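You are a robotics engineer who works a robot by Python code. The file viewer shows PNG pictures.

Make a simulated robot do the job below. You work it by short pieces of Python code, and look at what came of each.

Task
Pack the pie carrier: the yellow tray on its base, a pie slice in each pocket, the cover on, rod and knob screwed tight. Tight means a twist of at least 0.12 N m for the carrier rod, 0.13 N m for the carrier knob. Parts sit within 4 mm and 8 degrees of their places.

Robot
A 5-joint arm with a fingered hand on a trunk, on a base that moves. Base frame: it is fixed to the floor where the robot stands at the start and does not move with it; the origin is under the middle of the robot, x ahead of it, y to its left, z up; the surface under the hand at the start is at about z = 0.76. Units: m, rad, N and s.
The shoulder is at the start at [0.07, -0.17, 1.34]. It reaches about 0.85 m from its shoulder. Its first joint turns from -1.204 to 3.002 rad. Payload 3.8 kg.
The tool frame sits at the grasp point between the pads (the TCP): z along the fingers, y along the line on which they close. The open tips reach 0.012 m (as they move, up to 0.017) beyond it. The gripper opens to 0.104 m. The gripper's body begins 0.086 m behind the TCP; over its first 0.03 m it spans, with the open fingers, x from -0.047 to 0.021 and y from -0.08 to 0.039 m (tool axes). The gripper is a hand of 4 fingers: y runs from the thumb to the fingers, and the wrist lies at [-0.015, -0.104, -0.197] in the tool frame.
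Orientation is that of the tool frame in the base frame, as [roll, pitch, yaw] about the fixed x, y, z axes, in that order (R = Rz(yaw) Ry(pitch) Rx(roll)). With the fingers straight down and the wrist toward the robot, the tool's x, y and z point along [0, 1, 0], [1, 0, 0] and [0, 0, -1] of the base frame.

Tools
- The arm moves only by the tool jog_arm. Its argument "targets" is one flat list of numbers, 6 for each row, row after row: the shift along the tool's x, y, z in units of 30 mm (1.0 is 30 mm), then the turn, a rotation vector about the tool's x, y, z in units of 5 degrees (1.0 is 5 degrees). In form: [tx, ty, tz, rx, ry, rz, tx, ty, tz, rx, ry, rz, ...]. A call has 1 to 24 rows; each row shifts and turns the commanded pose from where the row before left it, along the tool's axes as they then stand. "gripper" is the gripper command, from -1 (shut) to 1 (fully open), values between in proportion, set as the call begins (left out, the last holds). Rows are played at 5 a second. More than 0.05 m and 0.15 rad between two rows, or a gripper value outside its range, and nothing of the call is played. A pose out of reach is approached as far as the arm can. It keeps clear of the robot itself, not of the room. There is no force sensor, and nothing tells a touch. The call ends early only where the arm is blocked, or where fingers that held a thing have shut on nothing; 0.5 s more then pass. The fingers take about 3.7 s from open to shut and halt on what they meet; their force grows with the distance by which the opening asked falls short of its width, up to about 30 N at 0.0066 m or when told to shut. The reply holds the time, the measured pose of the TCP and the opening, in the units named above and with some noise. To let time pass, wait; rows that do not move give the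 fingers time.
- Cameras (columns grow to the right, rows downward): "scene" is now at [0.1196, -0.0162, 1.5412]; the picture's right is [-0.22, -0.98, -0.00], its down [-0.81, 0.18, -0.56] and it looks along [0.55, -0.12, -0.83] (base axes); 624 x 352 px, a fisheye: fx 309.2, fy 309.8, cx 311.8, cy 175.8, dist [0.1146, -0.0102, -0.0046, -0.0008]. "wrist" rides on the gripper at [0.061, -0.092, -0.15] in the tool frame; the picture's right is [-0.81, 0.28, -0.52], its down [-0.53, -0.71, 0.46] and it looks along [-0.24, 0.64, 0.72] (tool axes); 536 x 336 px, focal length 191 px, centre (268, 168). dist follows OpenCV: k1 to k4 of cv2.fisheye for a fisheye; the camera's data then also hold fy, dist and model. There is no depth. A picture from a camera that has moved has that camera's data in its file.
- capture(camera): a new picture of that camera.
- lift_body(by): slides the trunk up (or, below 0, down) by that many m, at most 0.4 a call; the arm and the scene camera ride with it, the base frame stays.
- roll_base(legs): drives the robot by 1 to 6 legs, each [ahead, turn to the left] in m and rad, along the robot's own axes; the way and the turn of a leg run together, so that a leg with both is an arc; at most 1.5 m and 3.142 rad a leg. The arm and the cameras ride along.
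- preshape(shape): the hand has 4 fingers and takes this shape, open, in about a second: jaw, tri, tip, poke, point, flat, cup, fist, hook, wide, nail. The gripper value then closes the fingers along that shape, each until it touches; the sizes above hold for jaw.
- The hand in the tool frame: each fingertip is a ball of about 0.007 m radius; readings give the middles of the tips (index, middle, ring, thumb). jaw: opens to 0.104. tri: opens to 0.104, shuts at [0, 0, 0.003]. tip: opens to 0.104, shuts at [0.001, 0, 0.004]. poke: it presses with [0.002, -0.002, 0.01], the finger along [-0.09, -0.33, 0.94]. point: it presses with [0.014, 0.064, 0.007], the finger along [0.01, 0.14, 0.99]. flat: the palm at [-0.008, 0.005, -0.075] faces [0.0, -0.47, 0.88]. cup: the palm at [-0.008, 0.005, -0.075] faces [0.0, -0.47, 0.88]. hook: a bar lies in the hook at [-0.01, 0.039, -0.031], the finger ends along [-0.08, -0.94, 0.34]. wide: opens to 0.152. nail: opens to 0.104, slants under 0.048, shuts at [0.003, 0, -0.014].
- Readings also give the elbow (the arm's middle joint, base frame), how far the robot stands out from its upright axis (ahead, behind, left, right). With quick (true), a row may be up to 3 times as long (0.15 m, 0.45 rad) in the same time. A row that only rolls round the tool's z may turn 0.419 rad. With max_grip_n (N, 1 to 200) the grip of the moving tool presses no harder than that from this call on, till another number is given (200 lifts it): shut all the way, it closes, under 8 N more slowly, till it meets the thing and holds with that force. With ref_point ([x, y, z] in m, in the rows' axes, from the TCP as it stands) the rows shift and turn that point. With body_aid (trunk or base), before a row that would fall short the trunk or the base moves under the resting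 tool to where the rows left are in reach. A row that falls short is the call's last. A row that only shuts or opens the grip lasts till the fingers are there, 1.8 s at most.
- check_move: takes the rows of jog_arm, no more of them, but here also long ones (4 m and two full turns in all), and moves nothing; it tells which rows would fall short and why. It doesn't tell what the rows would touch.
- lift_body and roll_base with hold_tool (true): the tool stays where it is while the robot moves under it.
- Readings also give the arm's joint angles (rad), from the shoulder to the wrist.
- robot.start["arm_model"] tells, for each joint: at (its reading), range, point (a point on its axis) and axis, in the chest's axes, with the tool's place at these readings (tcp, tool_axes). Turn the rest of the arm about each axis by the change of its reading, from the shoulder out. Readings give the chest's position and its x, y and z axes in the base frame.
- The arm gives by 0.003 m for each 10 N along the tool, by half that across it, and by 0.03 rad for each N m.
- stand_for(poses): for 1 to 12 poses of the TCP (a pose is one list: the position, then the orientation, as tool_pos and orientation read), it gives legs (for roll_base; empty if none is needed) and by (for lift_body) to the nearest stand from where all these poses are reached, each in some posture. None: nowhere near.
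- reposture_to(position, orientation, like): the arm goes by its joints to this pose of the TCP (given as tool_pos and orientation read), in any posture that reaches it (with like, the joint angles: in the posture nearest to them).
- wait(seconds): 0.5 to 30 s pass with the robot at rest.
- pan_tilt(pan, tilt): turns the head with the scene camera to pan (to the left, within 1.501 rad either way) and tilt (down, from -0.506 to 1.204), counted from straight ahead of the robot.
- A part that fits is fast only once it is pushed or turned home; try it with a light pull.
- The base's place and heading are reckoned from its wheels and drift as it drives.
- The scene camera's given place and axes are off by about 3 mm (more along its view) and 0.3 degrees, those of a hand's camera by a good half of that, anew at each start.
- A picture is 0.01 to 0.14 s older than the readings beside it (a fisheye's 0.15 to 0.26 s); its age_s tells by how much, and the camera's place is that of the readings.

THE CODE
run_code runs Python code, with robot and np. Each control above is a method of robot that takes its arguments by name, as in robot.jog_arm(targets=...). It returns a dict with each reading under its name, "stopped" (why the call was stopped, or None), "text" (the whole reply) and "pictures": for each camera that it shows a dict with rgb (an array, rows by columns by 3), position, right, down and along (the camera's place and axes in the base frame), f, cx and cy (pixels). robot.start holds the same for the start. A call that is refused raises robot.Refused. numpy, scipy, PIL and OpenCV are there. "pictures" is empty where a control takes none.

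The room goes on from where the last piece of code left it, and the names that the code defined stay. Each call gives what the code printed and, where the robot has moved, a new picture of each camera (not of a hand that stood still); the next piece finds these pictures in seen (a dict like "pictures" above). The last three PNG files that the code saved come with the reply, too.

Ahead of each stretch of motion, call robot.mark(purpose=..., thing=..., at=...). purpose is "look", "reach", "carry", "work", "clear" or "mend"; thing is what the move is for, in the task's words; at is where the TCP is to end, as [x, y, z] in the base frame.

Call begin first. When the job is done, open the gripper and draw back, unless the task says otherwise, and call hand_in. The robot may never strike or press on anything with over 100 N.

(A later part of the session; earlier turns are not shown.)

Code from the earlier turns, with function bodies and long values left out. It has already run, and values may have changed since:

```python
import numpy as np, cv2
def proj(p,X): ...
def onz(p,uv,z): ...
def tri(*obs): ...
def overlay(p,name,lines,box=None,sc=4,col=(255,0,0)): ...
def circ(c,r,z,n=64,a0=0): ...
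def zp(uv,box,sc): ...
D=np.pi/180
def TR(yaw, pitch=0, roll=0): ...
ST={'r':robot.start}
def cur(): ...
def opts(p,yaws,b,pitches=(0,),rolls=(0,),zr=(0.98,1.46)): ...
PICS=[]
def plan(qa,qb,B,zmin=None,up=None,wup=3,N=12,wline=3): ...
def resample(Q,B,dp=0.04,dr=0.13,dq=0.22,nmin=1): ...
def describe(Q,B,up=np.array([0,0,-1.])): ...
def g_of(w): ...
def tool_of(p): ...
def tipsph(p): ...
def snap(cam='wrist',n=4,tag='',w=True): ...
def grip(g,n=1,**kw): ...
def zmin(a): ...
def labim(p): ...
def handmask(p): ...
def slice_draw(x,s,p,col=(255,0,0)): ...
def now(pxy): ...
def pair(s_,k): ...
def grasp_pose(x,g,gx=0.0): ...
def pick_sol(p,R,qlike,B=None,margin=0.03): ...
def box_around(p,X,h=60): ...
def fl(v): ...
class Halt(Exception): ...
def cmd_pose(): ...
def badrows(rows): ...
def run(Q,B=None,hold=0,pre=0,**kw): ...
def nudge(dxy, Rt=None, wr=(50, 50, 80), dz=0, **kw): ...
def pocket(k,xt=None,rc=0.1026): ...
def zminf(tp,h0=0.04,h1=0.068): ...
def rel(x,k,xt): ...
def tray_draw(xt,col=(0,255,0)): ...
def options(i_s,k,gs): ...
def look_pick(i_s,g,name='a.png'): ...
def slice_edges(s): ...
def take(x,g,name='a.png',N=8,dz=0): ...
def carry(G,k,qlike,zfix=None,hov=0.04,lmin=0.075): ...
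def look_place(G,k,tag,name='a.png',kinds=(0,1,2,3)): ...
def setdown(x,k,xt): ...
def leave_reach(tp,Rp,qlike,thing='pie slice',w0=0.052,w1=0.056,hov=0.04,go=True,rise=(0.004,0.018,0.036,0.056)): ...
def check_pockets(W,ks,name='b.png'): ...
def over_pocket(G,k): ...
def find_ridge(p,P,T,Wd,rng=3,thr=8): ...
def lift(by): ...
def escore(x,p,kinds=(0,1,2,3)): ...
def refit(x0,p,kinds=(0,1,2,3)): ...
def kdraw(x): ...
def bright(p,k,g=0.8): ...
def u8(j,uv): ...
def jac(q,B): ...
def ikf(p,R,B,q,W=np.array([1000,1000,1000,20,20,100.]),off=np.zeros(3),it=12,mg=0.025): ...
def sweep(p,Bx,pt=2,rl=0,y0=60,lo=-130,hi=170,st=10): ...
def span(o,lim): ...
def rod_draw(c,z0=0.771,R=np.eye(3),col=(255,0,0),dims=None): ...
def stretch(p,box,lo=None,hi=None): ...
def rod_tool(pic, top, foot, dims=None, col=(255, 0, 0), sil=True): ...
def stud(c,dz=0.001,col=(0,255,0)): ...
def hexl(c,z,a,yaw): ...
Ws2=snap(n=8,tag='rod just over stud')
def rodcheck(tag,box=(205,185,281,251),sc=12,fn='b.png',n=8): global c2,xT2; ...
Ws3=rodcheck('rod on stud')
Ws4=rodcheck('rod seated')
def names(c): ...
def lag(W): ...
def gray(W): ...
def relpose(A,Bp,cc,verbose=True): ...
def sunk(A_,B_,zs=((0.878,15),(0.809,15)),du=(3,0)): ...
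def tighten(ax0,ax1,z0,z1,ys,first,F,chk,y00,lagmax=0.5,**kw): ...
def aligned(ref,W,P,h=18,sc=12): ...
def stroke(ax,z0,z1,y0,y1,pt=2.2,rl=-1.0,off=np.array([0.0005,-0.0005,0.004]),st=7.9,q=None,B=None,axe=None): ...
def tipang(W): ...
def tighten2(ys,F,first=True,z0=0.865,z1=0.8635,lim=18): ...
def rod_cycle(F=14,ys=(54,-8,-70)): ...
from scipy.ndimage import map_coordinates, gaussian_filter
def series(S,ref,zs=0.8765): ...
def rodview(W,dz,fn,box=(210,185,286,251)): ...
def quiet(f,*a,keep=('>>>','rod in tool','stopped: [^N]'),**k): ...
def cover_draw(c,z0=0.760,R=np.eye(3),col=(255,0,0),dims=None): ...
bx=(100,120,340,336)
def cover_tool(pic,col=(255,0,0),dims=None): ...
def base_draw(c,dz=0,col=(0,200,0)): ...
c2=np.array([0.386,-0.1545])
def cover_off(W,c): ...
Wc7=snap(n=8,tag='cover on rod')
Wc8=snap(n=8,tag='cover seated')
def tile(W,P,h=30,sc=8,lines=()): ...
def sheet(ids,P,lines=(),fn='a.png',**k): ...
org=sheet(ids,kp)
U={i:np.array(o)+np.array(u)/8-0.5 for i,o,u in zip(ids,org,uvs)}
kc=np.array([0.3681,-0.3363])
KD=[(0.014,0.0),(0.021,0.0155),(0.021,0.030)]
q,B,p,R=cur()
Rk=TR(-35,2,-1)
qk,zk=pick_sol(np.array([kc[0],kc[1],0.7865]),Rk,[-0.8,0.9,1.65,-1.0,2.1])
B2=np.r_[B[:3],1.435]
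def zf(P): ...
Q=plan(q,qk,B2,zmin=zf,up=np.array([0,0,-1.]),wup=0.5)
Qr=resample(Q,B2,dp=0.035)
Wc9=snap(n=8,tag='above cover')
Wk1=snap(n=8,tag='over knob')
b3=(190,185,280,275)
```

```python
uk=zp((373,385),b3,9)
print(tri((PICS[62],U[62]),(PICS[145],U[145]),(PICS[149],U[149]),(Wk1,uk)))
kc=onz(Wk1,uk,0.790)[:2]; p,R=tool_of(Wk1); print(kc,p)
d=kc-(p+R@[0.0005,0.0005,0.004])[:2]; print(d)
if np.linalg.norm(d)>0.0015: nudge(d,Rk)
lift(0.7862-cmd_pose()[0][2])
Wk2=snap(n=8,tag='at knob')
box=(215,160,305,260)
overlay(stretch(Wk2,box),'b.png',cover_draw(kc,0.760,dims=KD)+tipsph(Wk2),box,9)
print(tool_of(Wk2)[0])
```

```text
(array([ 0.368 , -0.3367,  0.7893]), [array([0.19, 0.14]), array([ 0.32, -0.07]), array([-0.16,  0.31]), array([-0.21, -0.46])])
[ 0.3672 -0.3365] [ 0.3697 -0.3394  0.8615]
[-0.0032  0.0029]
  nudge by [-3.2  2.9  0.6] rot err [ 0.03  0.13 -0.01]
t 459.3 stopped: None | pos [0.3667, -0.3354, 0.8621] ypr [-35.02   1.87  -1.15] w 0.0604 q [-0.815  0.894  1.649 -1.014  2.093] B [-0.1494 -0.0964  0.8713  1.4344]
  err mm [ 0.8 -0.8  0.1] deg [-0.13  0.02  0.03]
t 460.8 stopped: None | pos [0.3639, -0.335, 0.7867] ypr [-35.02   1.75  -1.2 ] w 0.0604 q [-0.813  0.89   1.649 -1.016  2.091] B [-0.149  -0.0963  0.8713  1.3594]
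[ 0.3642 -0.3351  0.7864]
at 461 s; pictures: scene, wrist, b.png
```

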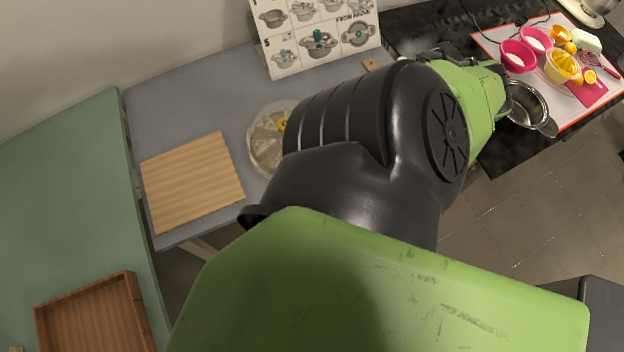

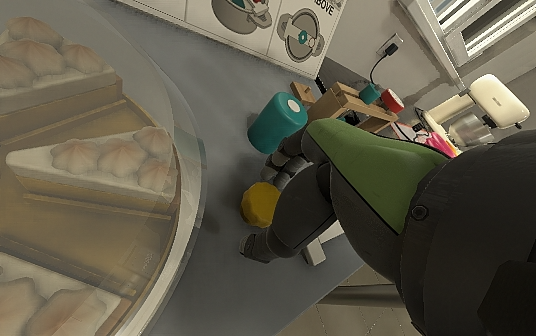

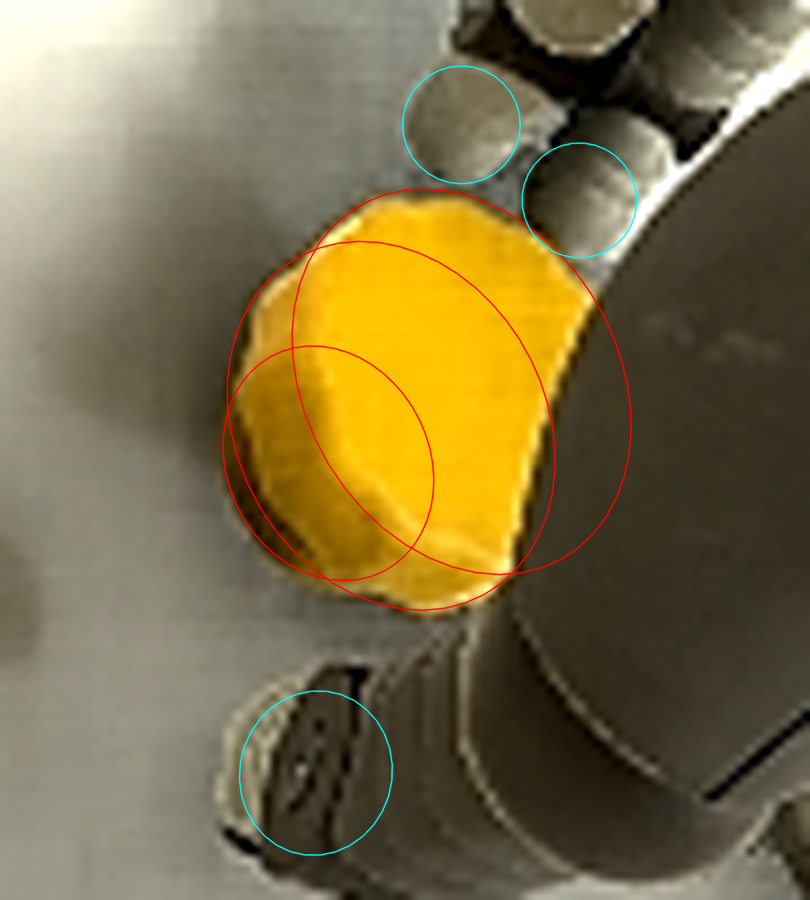

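```python
p,R=tool_of(Wk2)
nudge((R@np.array([-0.0002,0.002,0]))[:2],Rk,gripper=-1,max_grip_n=10)
Wk3=snap(n=8,tag='knob gripped'); print(ST['r']['width'],ST['r']['fingertips'])
overlay(stretch(Wk3,box),'a.png',cover_draw(kc,0.760,dims=KD)+tipsph(Wk3),box,9)
```

```text
nudge by [ 1.5 -1.3  0.8] rot err [ 0.03  0.16 -0.02]
t 461.9 stopped: None | pos [0.3663, -0.3362, 0.787] ypr [-35.02   1.87  -1.15] w 0.0497 q [-0.815  0.894  1.649 -1.014  2.094] B [-0.1487 -0.0964  0.8713  1.3594]
  err mm [-1.  -0.   0.1] deg [-0.21  0.11  0.04]
0.0361 [[0.0085, 0.023, 0.0037], [-0.0094, 0.0232, 0.0041], [-0.0249, -0.0068, -0.0549], [-0.0004, -0.0286, 0.0026]]
at 463 s; pictures: scene, wrist, a.png
```

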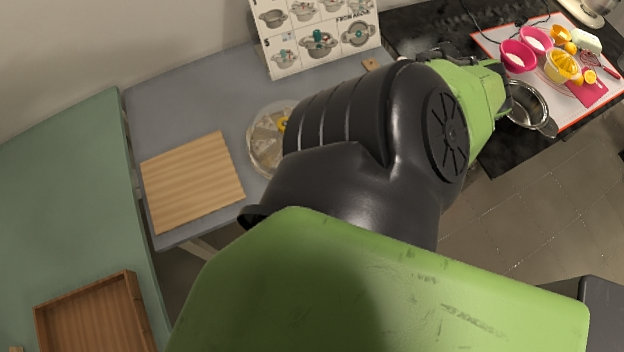

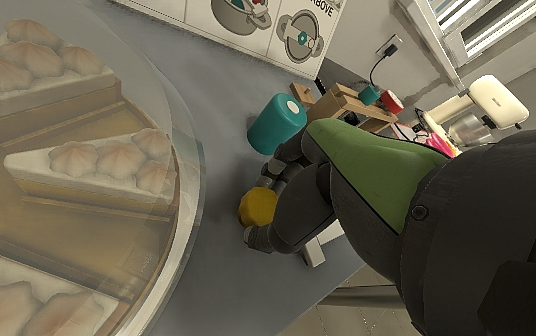

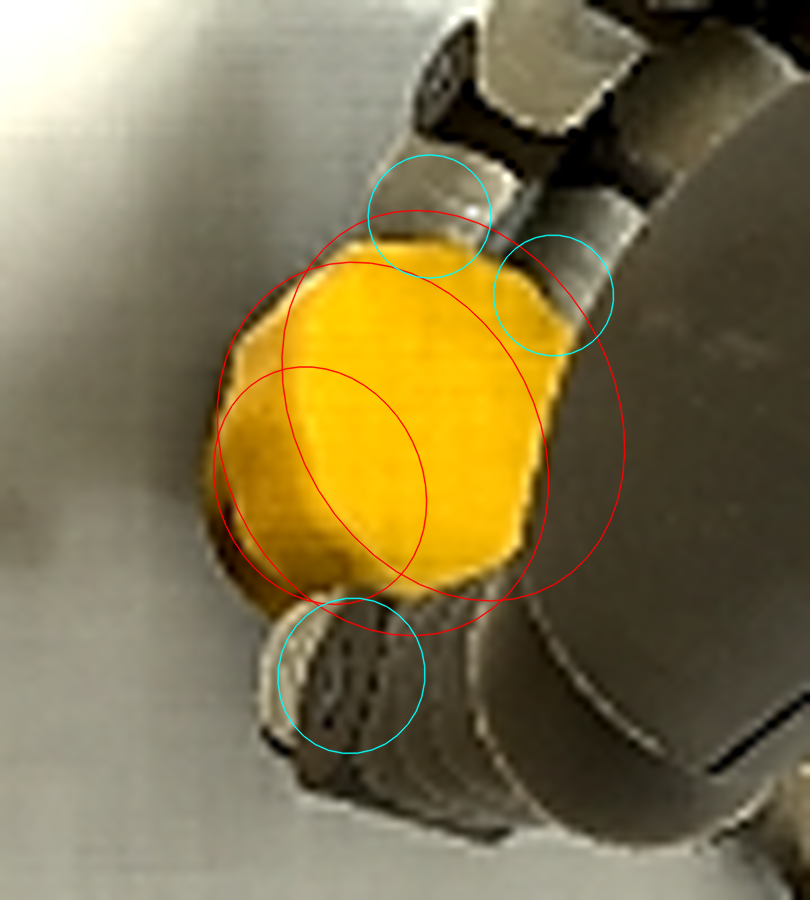

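```python
robot.mark(purpose='carry',thing='carrier knob',at=[0.386,-0.154,0.911])
lift(1.445-cur()[1][3])
Wk4=snap(n=8,tag='knob lifted'); print(ST['r']['width'],ST['r']['fingertips'])
def knob_tool(pic,KT_,KA_,ph=None,col=(255,0,0),dims=None):
    p,R=tool_of(pic); KA_=np.array(KA_)/np.linalg.norm(KA_); dims=dims or KD
    u=np.cross([0,1,0],KA_);u/=np.linalg.norm(u);v=np.cross(KA_,u); out=[]
    for rr,hh in dims:
        t=np.linspace(0,2*np.pi,49) if (ph is None or rr<0.018) else ph*D+np.arange(13)*np.pi/6
        X=np.array(KT_)+KA_*(0.030-hh)+rr*(np.cos(t)[:,None]*u+np.sin(t)[:,None]*v)
        out.append((p+X@R.T,col))
    return out
p3,R3=tool_of(Wk3); KA=R3.T@np.array([0,0,-1.]); KT=np.array([-0.0005,-0.0018,-0.003]); print(KA,p3)
b4=(228,175,292,240)
def gm(W,box,g=1.0):
    W2=dict(W); im=np.asarray(W['rgb'],float); s=im[box[1]:box[3],box[0]:box[2]]
    W2['rgb']=np.clip(255*(im/(s.max()*1.02))**g,0,255).astype(np.uint8); return W2
overlay(gm(Wk3,b4),'a.png',[],b4,14)
overlay(gm(Wk4,b4),'b.png',[],b4,14)
overlay(gm(Wk4,b4),'c.png',knob_tool(Wk4,KT,KA,0),b4,14)
```

```text
t 464.2 stopped: None | pos [0.3673, -0.3362, 0.8719] ypr [-35.02   1.87  -1.15] w 0.0342 q [-0.815  0.895  1.646 -1.011  2.094] B [-0.149  -0.0958  0.8713  1.4441]
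0.0346 [[0.0085, 0.023, 0.0037], [-0.0094, 0.0232, 0.0041], [-0.0249, -0.0049, -0.0665], [0.0005, -0.0265, 0.0026]]
[ 0.02   -0.0326  0.9993] [ 0.3665 -0.3365  0.7869]
at 465 s; pictures: scene, wrist, a.png, b.png, c.png
```

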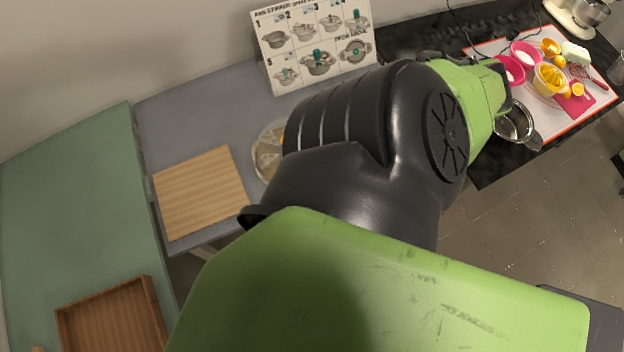

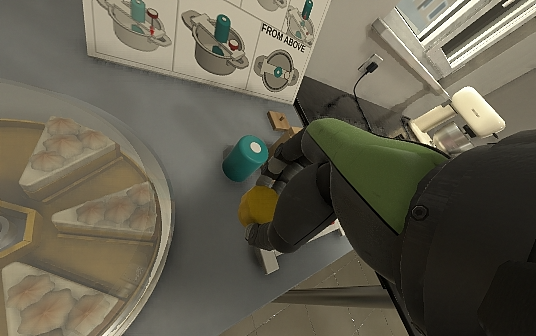

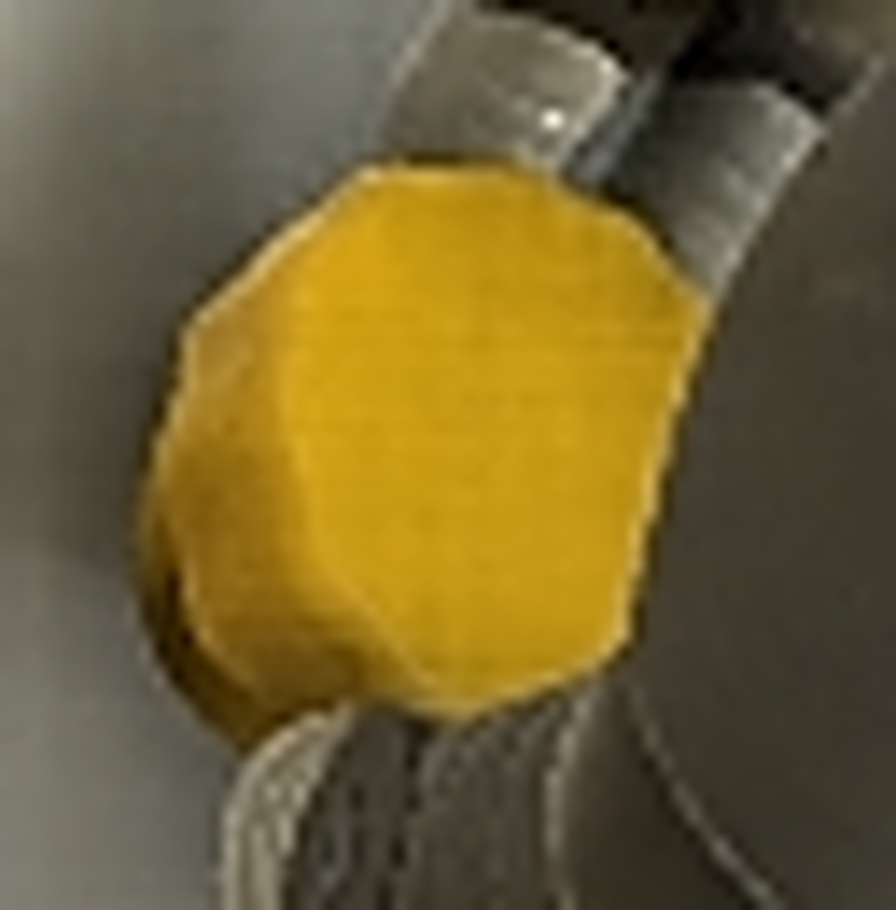

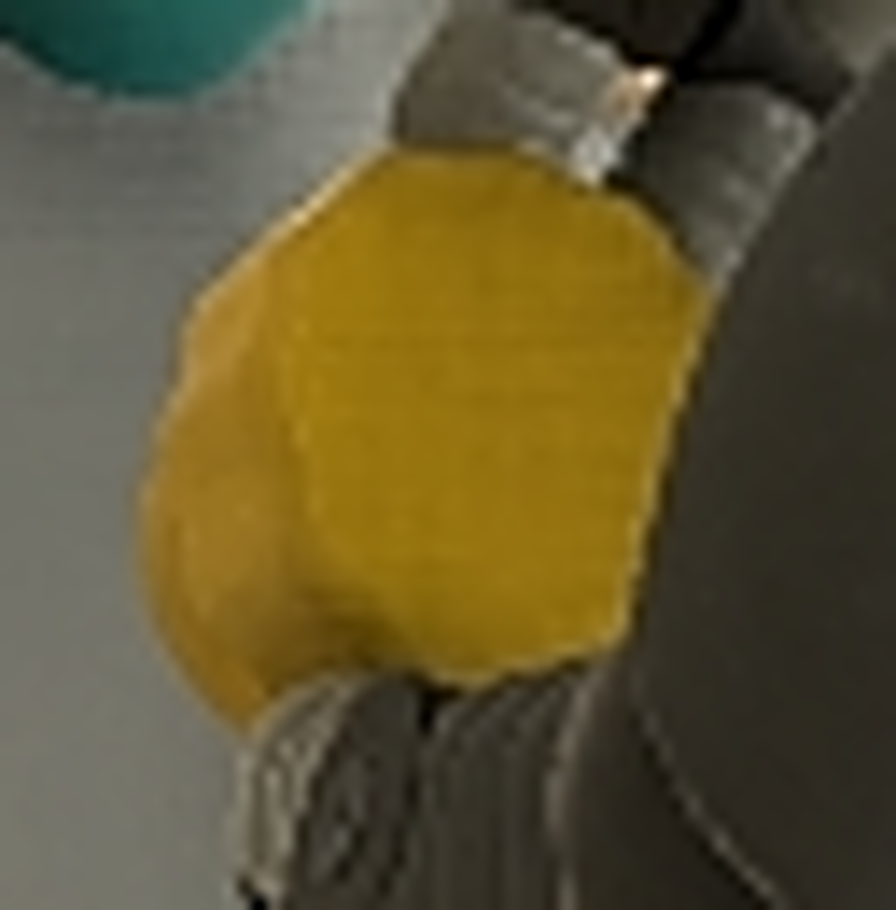

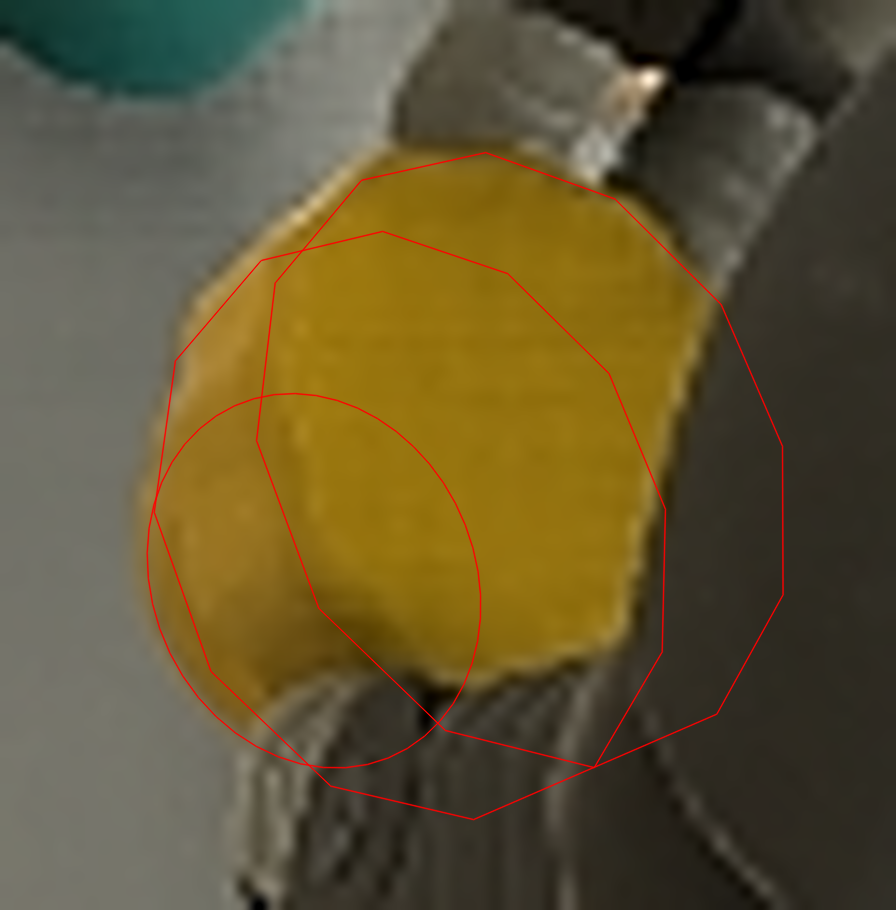

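```python
KT=np.array([-0.0003,-0.0009,-0.003])
q,B,p,R=cur()
Rt=TR(52,1.9,-1.1)
qg,zg=pick_sol(np.r_[c2,0.945]-np.r_[(Rt@KT)[:2],0],Rt,[-0.89,1.23,1.79,-0.23,1.22]); print(qg,zg)
def zf(P):
    d=np.linalg.norm(P[:2]-[0.386,-0.1545]); return float(np.interp(d,[0,0.07,0.13,0.183],[0.94,0.935,0.905,0.87]))
Q=plan(q,qg,B,zmin=zf,up=-KA,wup=0.5)
Qr=resample(Q,B,dp=0.035)
describe(Qr,B,-KA)
```

```text
[-0.8941  1.2501  1.783  -0.2044  1.2104] 1.444110017649015
[-0.82  0.92  1.65 -0.98  2.06] tcp [ 0.374 -0.329  0.877] ypr [-31.   2.  -1.] tilt 0 wrist [ 0.27 -0.28  1.07] elbow [ 0.15 -0.42  1.28]
[-0.83  0.96  1.67 -0.92  2.  ] tcp [ 0.389 -0.315  0.886] ypr [-24.   1.  -1.] tilt 1 wrist [ 0.28 -0.28  1.08] elbow [ 0.16 -0.42  1.29]
[-0.84  1.01  1.68 -0.85  1.93] tcp [ 0.402 -0.3    0.895] ypr [-17.   1.  -2.] tilt 1 wrist [ 0.3  -0.28  1.09] elbow [ 0.17 -0.42  1.3 ]
[-0.84  1.05  1.68 -0.79  1.86] tcp [ 0.413 -0.284  0.903] ypr [-10.   1.  -2.] tilt 1 wrist [ 0.31 -0.27  1.1 ] elbow [ 0.18 -0.42  1.31]
[-0.85  1.1   1.69 -0.73  1.79] tcp [ 0.422 -0.268  0.911] ypr [-2.  1. -2.] tilt 1 wrist [ 0.31 -0.27  1.11] elbow [ 0.19 -0.42  1.32]
[-0.85  1.13  1.7  -0.66  1.72] tcp [ 0.428 -0.252  0.919] ypr [ 5.  1. -3.] tilt 2 wrist [ 0.32 -0.27  1.11] elbow [ 0.2  -0.42  1.33]
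[-0.85  1.17  1.71 -0.59  1.65] tcp [ 0.431 -0.236  0.925] ypr [12.  1. -3.] tilt 2 wrist [ 0.33 -0.26  1.12] elbow [ 0.21 -0.41  1.33]
[-0.86  1.2   1.72 -0.53  1.58] tcp [ 0.431 -0.221  0.931] ypr [19.  0. -3.] tilt 3 wrist [ 0.33 -0.26  1.13] elbow [ 0.22 -0.41  1.34]
[-0.87  1.22  1.73 -0.46  1.5 ] tcp [ 0.427 -0.206  0.935] ypr [27.  0. -3.] tilt 3 wrist [ 0.33 -0.26  1.13] elbow [ 0.22 -0.41  1.35]
[-0.87  1.23  1.74 -0.39  1.42] tcp [ 0.418 -0.19   0.938] ypr [34.  0. -3.] tilt 2 wrist [ 0.33 -0.25  1.14] elbow [ 0.23 -0.41  1.35]
[-0.88  1.24  1.76 -0.31  1.34] tcp [ 0.406 -0.175  0.94 ] ypr [41.  1. -2.] tilt 2 wrist [ 0.33 -0.25  1.14] elbow [ 0.23 -0.41  1.35]
[-0.89  1.25  1.77 -0.24  1.25] tcp [ 0.393 -0.161  0.943] ypr [48.  1. -1.] tilt 1 wrist [ 0.33 -0.25  1.14] elbow [ 0.23 -0.41  1.35]
[-0.89  1.25  1.78 -0.2   1.21] tcp [ 0.387 -0.154  0.945] ypr [52.  2. -1.] tilt 0 wrist [ 0.33 -0.25  1.14] elbow [ 0.23 -0.41  1.35]
at 465 s; pictures: none, as the robot has not moved
```

```python
run(Qr)
Wk5=snap(n=8,tag='knob over stud')
b5=(210,178,295,255)
def stud2(c,dz=0,col=(0,0,255)): return [(circ(c,0.004,0.890+dz,24),col),(circ(c,0.004,0.8785+dz,24),col)]
overlay(gm(Wk5,b5),'a.png',[],b5,11)
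overlay(gm(Wk5,b5),'b.png',knob_tool(Wk5,KT,KA,3)+cover_draw(c2,0.771,col=(0,255,0))[1:]+stud2(c2),b5,11)
p,R=tool_of(Wk5); print(p+R@(KT+KA*0.03))
```

```text
t 468.3 stopped: None | pos [0.387, -0.1527, 0.9467] ypr [51.85  2.15 -1.26] w 0.0333 q [-0.89   1.244  1.782 -0.206  1.204] B [-0.1487 -0.0948  0.8713  1.4465]
  err mm [0.5 1.  1.5] deg [ 0.11 -0.27 -0.15]
[ 0.3865 -0.1538  0.9196]
at 469 s; pictures: scene, wrist, a.png, b.png
```

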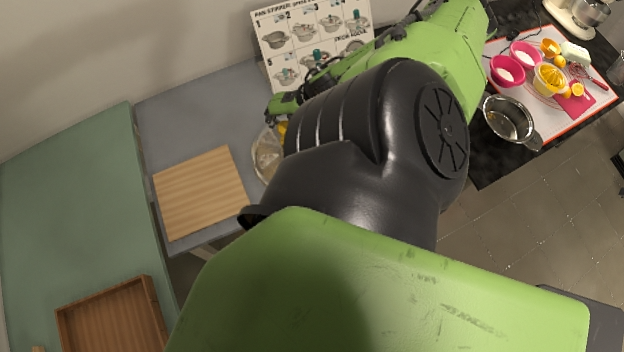

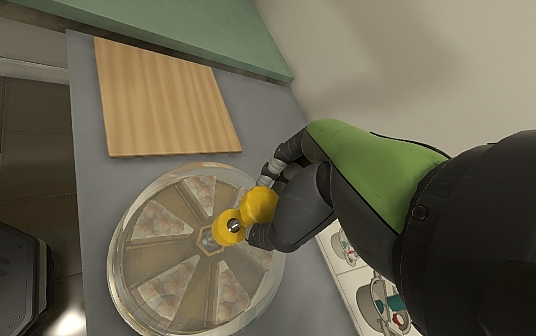

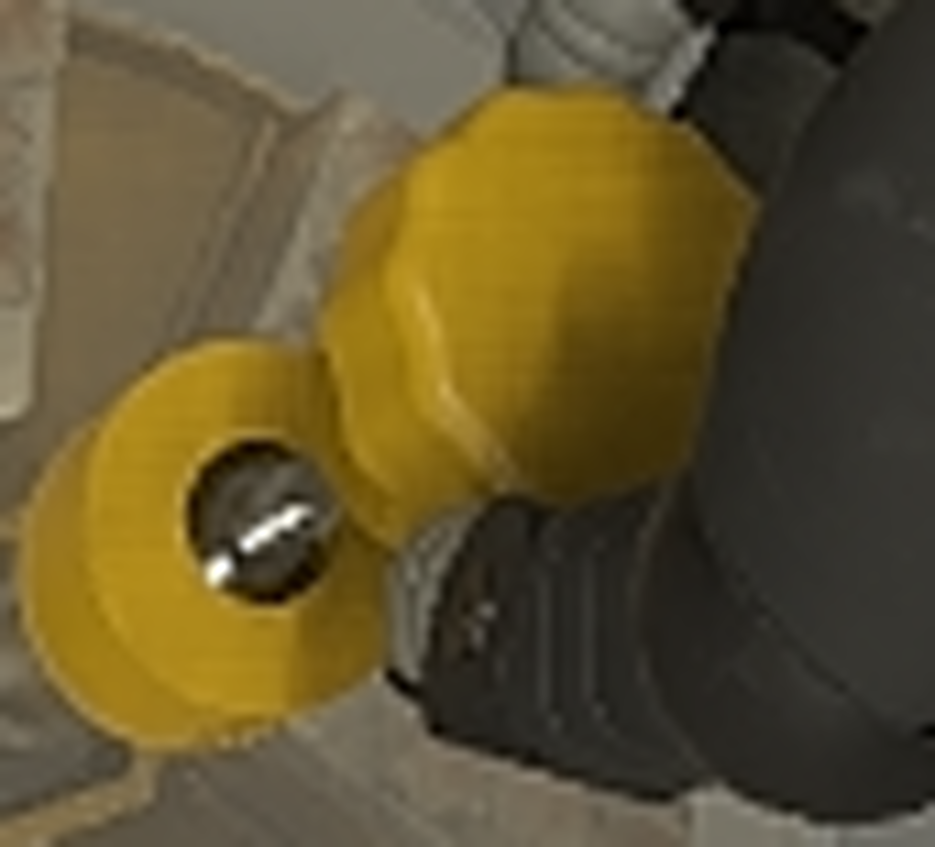

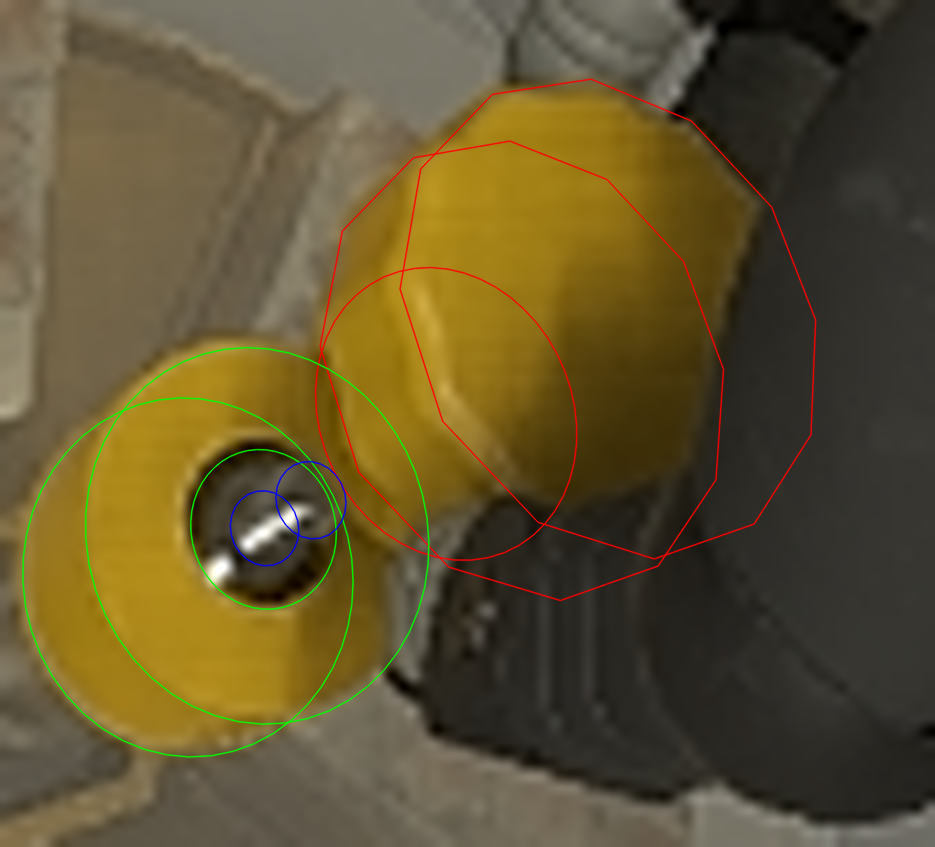

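```python
lift(-0.025)
b5=(220,175,295,245)
def knobcheck(tag,fn='b.png',raw=None,ph=3):
    W=snap(n=8,tag=tag)
    if raw: overlay(gm(W,b5),raw,[],b5,12)
    overlay(gm(W,b5),fn,knob_tool(W,KT,KA,ph)+cover_draw(c2,0.771,col=(0,255,0))[1:],b5,12)
    p,R=tool_of(W); print('knob bottom',p+R@(KT+KA*0.03),'lag',lag(W),W['r']['fingertips'])
    return W
Wk6=knobcheck('knob just over stud',raw='a.png')
```

```text
t 469.8 stopped: None | pos [0.3866, -0.1528, 0.921] ypr [51.91  2.04 -1.15] w 0.0333 q [-0.89   1.244  1.782 -0.208  1.204] B [-0.1508 -0.0951  0.8713  1.4205]
knob bottom [ 0.3864 -0.154   0.8937] lag (array([ 0.0425, -0.0457, -0.0936]), array([ 1.1447,  0.5762, -0.0675])) [[0.0085, 0.023, 0.0037], [-0.0094, 0.0232, 0.0041], [-0.0249, -0.0049, -0.0665], [0.0001, -0.0267, 0.0032]]
at 470 s; pictures: scene, wrist, a.png, b.png
```

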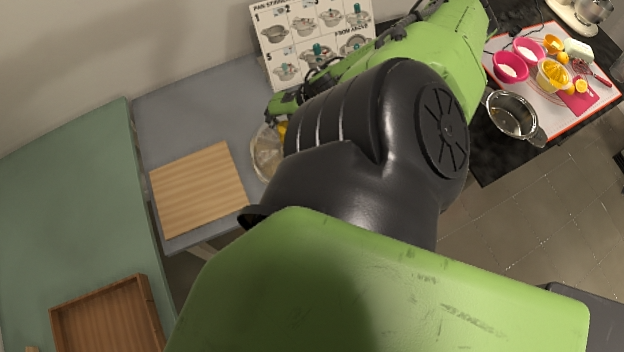

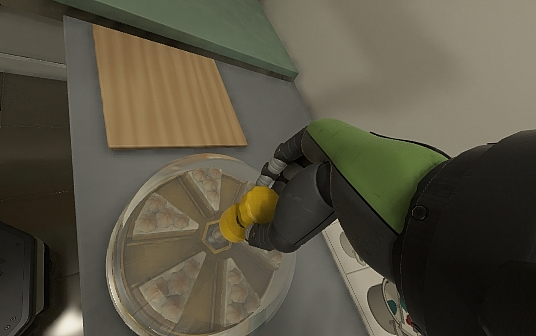

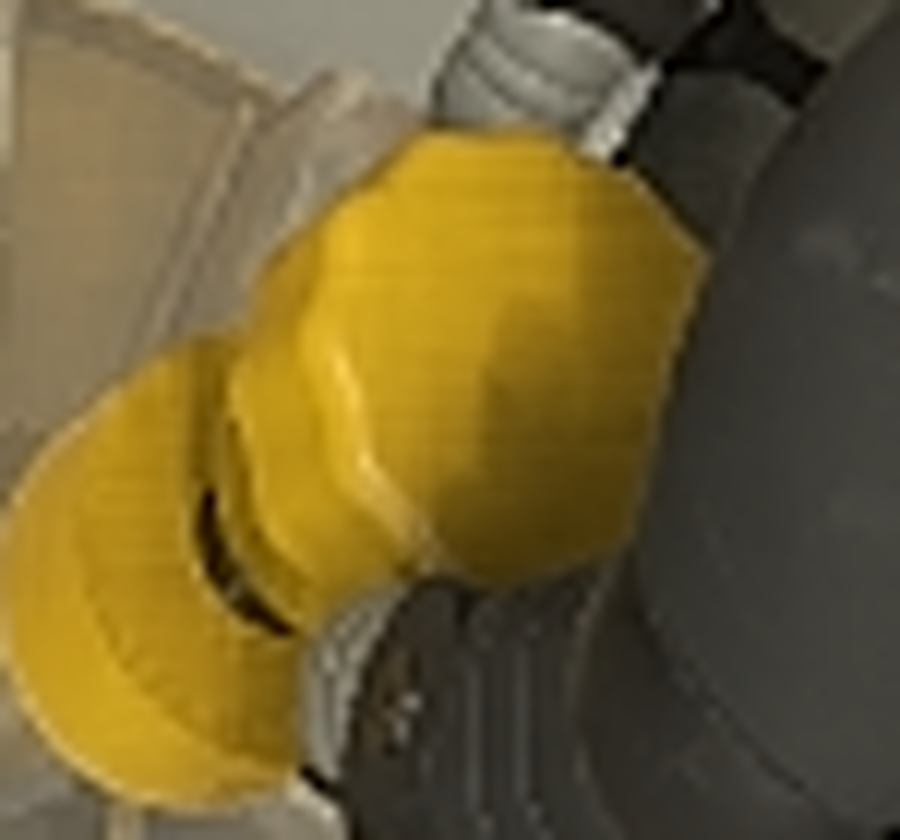

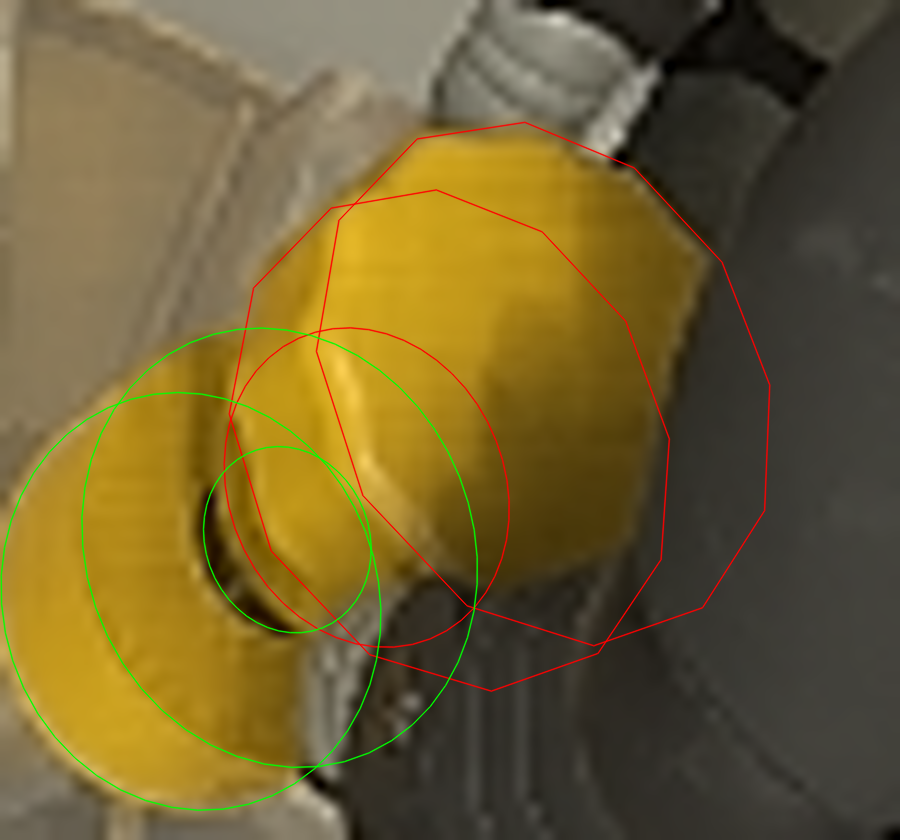

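```python
lift(-0.011)
Wk7=knobcheck('knob on stud',raw='a.png')
```

```text
t 471.1 stopped: None | pos [0.3869, -0.1535, 0.9122] ypr [51.91  2.04 -1.15] w 0.0333 q [-0.89   1.246  1.782 -0.206  1.206] B [-0.15   -0.0958  0.8712  1.4099]
knob bottom [ 0.3866 -0.1542  0.8849] lag (array([ 0.0425, -0.0457, -0.0936]), array([1.0384, 0.5731, 1.8645])) [[0.0082, 0.0227, 0.0045], [-0.0094, 0.0232, 0.0041], [-0.0249, -0.0049, -0.0665], [0.0001, -0.0267, 0.0032]]
at 472 s; pictures: scene, wrist, a.png, b.png
```

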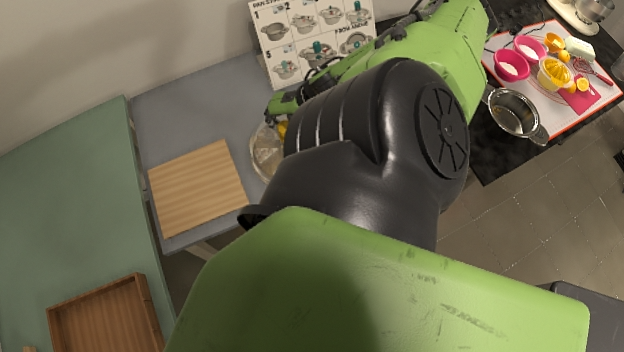

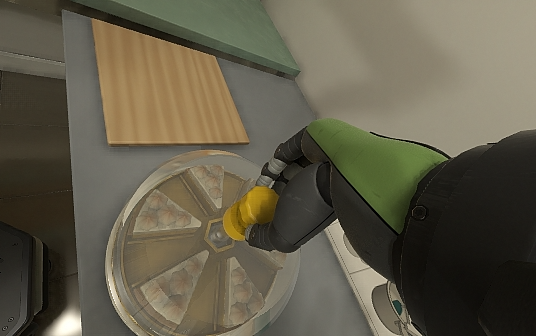

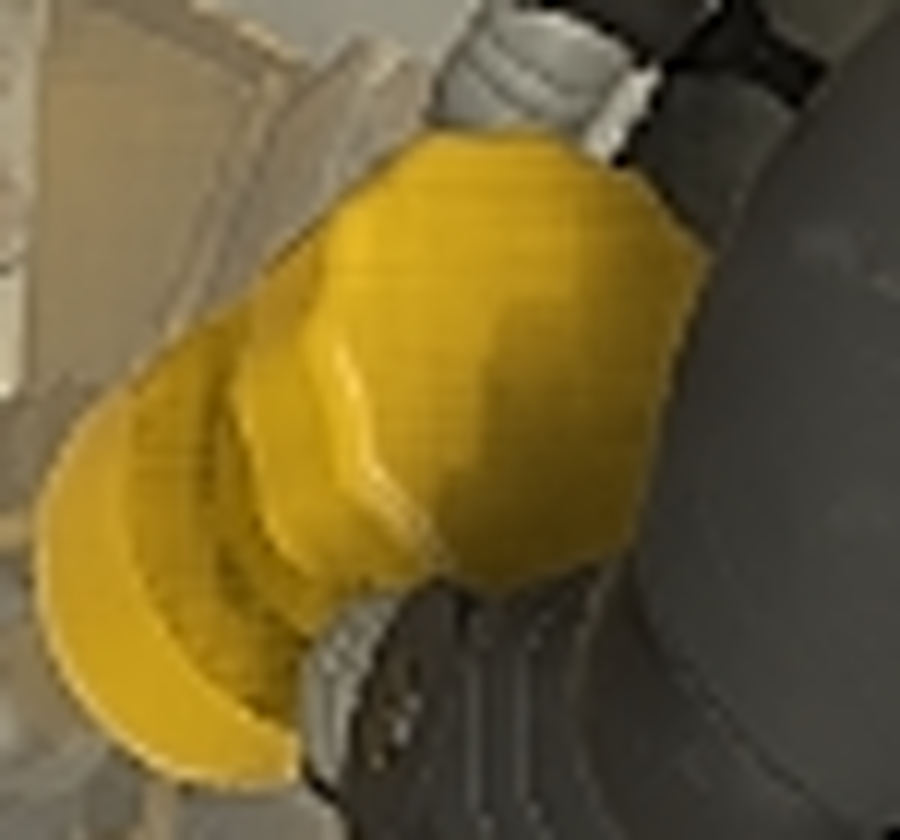

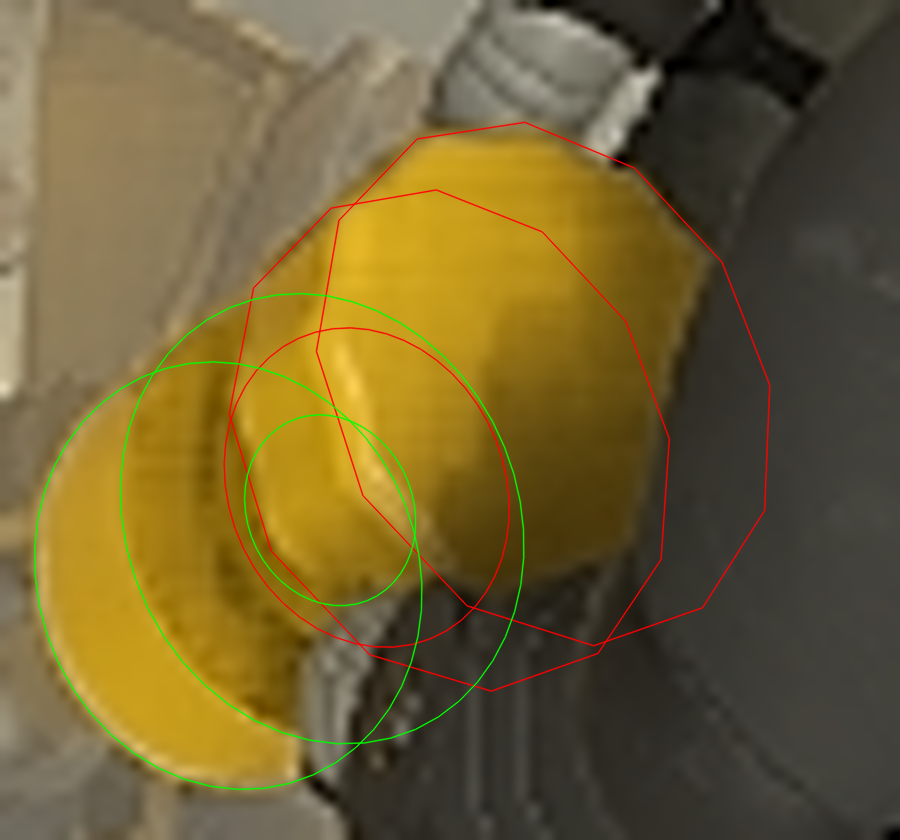

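```python
relpose(Wk6,Wk7,c2); relpose(Wk5,Wk6,c2); relpose(Ws2,Ws3,c2); relpose(Ws3,Ws4,c2); relpose(Wc7,Wc8,c2)
for W in (Wk5,Wk6,Wk7): print(W['r']['joint angles'],W['r']['chest position'],W['r']['chest axes'][2],W['r']['trunk travel left (down, up)'])
```

```text
n 327 med 0.261 tcp shift mm [-0.06 -0.01 -9.91] rot deg [ 0.037 -0.057  0.013]
n 291 med 0.387 tcp shift mm [ -0.22   0.17 -25.23] rot deg [ 0.053 -0.015 -0.035]
n 304 med 0.278 tcp shift mm [ -0.2    0.11 -14.02] rot deg [0.019 0.026 0.002]
n 308 med 0.136 tcp shift mm [ 0.68  0.59 -1.62] rot deg [ 0.182 -0.123 -0.008]
n 230 med 0.283 tcp shift mm [  1.21   1.09 -10.33] rot deg [-0.179  0.492 -0.056]
[-0.89, 1.244, 0.0, 1.78, 0.0, -0.206, 1.204] [-0.1487, -0.0948, 1.4465] [0.0002, -0.0002, 1.0] [-0.898, 0.042]
[-0.89, 1.243, 0.0, 1.782, 0.0, -0.206, 1.204] [-0.1505, -0.0952, 1.4206] [0.0002, -0.0002, 1.0] [-0.873, 0.067]
[-0.89, 1.244, 0.0, 1.782, 0.0, -0.206, 1.204] [-0.1496, -0.0957, 1.4101] [-0.0003, -0.0003, 1.0] [-0.862, 0.078]
at 472 s; pictures: none, as the robot has not moved
```

```python
KO=np.array([-0.0002,-0.0014,0.004]); kw=dict(pt=1.9,rl=-1.1,off=KO)
kx0=np.array([0.3858,-0.1545]); kx1=np.array([0.3862,-0.1537])
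Q,E=stroke(kx0,0.9098,0.909,52,-68,axe=kx1,**kw); print(E)
robot.mark(purpose='work',thing='carrier knob',at=[0.386,-0.154,0.906])
run(Q[1:])
Wk8=knobcheck('knob stroke 1',raw='a.png')
```

```text
[(0.0, 0.5), (0.0, 0.2), (0.0, 0.3), (0.0, 0.1), (0.0, 0.2), (0.0, 0.4), (0.0, 0.4), (0.0, 0.3), (0.0, 0.0), (0.0, 0.4), (0.0, 0.8), (0.0, 1.2), (0.0, 1.4), (0.0, 1.4), (0.0, 1.3), (0.0, 0.9), (0.0, 0.2)]
t 475.1 stopped: None | pos [0.3865, -0.1543, 0.909] ypr [-67.9    1.87  -1.26] w 0.0344 q [-0.145  0.59   1.754 -1.948  2.032] B [-0.1496 -0.0955  0.8712  1.4097]
  err mm [-0.4  0.5 -0. ] deg [-0.17  0.08  0.1 ]
knob bottom [ 0.3857 -0.1534  0.882 ] lag (array([-0.0756,  0.1237,  0.041 ]), array([-0.5365,  0.2618,  0.7305])) [[0.0092, 0.023, 0.0037], [-0.0093, 0.0226, 0.003], [-0.0249, -0.0049, -0.0665], [0.0001, -0.0262, 0.0027]]
at 476 s; pictures: scene, wrist, a.png, b.png
```

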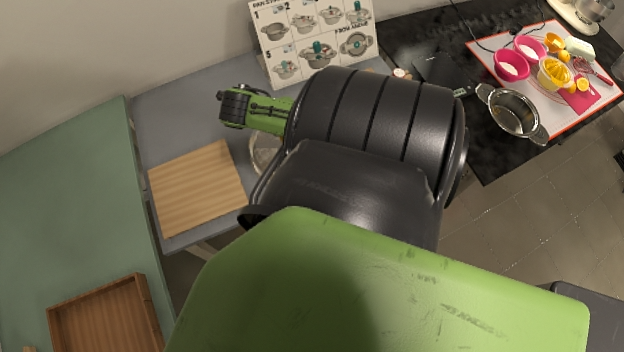

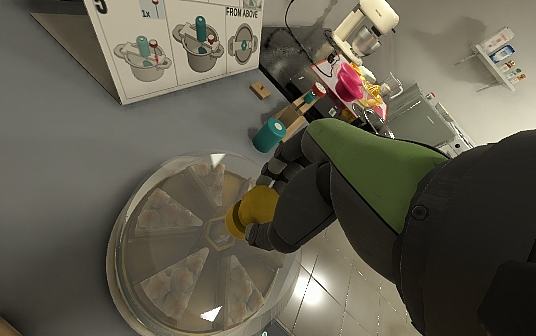

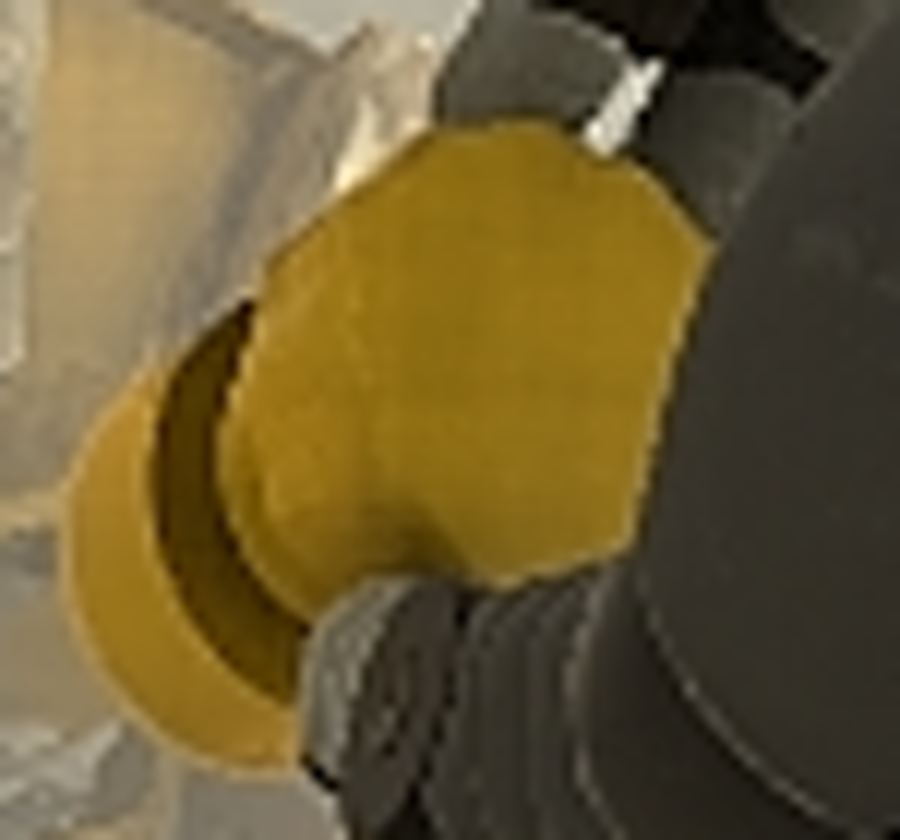

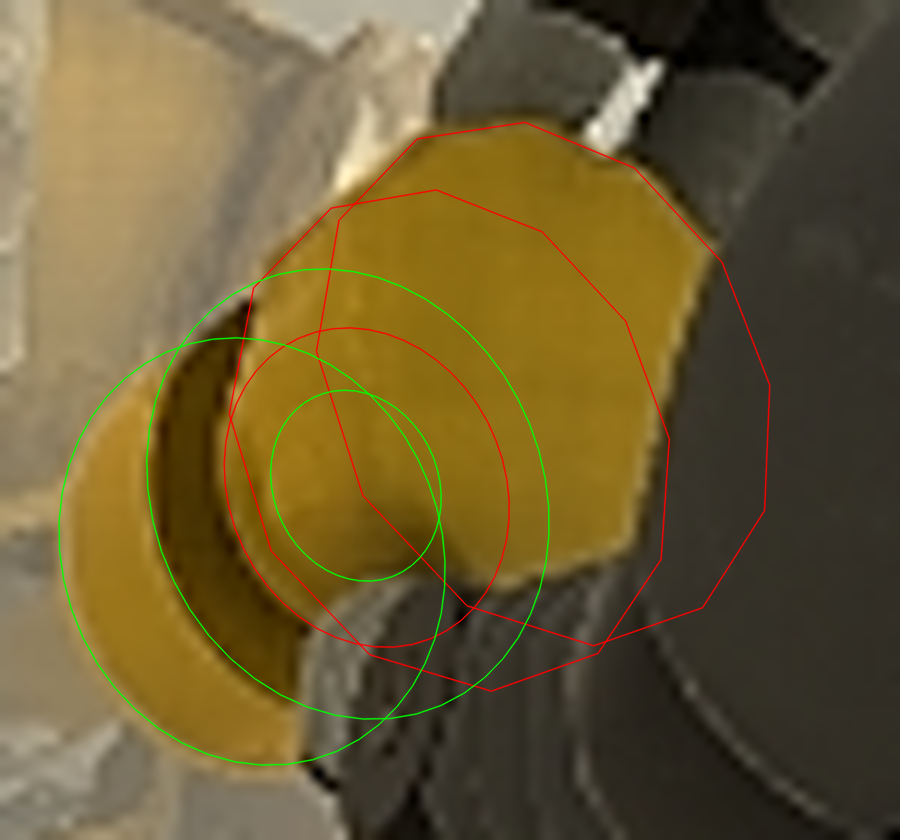

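```python
def crescent(W,verbose=False):
    g=np.asarray(W['rgb'],float)[:,:,0]
    p,R=tool_of(W); C=np.array(W['position']); a0=np.arctan2(*(C[:2]-c2)[::-1]); out=[]
    rr=np.arange(0.008,0.027,0.0001)
    for t in np.radians(np.arange(-25,26,5)):
        X=np.c_[c2[0]+rr*np.cos(a0+t),c2[1]+rr*np.sin(a0+t),np.full(len(rr),0.8785)]
        u=proj(W,X); v=map_coordinates(g,[u[:,1],u[:,0]],order=3)
        dv=np.gradient(gaussian_filter(v,3)); k=np.argmin(gaussian_filter(v,15)[30:-30])+30
        i=np.argmin(dv[:k]); j=k+np.argmax(dv[k:]); out.append((rr[j]-rr[i])*1000)
    if verbose: print(np.round(out,1))
    return float(np.mean(np.sort(out)[2:-2]))
print('crescent',crescent(Wk8,True))
Q,E=stroke(kx1,0.909,0.9092,-68,52,axe=kx0,**kw)
run(Q[1:],pre=1,gripper=g_of(0.052))
Wk9=knobcheck('knob back 1',raw='a.png')
```

```text
[10.7 10.3  6.8  7.   7.1  6.9  7.1  7.3  7.3  7.2  7.3]
crescent 7.1857142857142415
t 479.8 stopped: None | pos [0.3868, -0.1538, 0.9097] ypr [52.1   2.61 -1.43] w 0.0521 q [-0.881  1.229  1.777 -0.199  1.183] B [-0.1495 -0.0956  0.8713  1.4097]
  err mm [ 0.5 -0.4  0.4] deg [-0.06 -0.24  0.09]
knob bottom [ 0.3868 -0.1545  0.8825] lag (array([ 0.0472, -0.0851,  0.0244]), array([ 0.1889,  0.0126, -0.2279])) [[0.0094, 0.0329, 0.0038], [-0.008, 0.0332, 0.0051], [-0.0249, -0.007, -0.0541], [-0.0003, -0.0337, 0.0027]]
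at 480 s; pictures: scene, wrist, a.png, b.png
```

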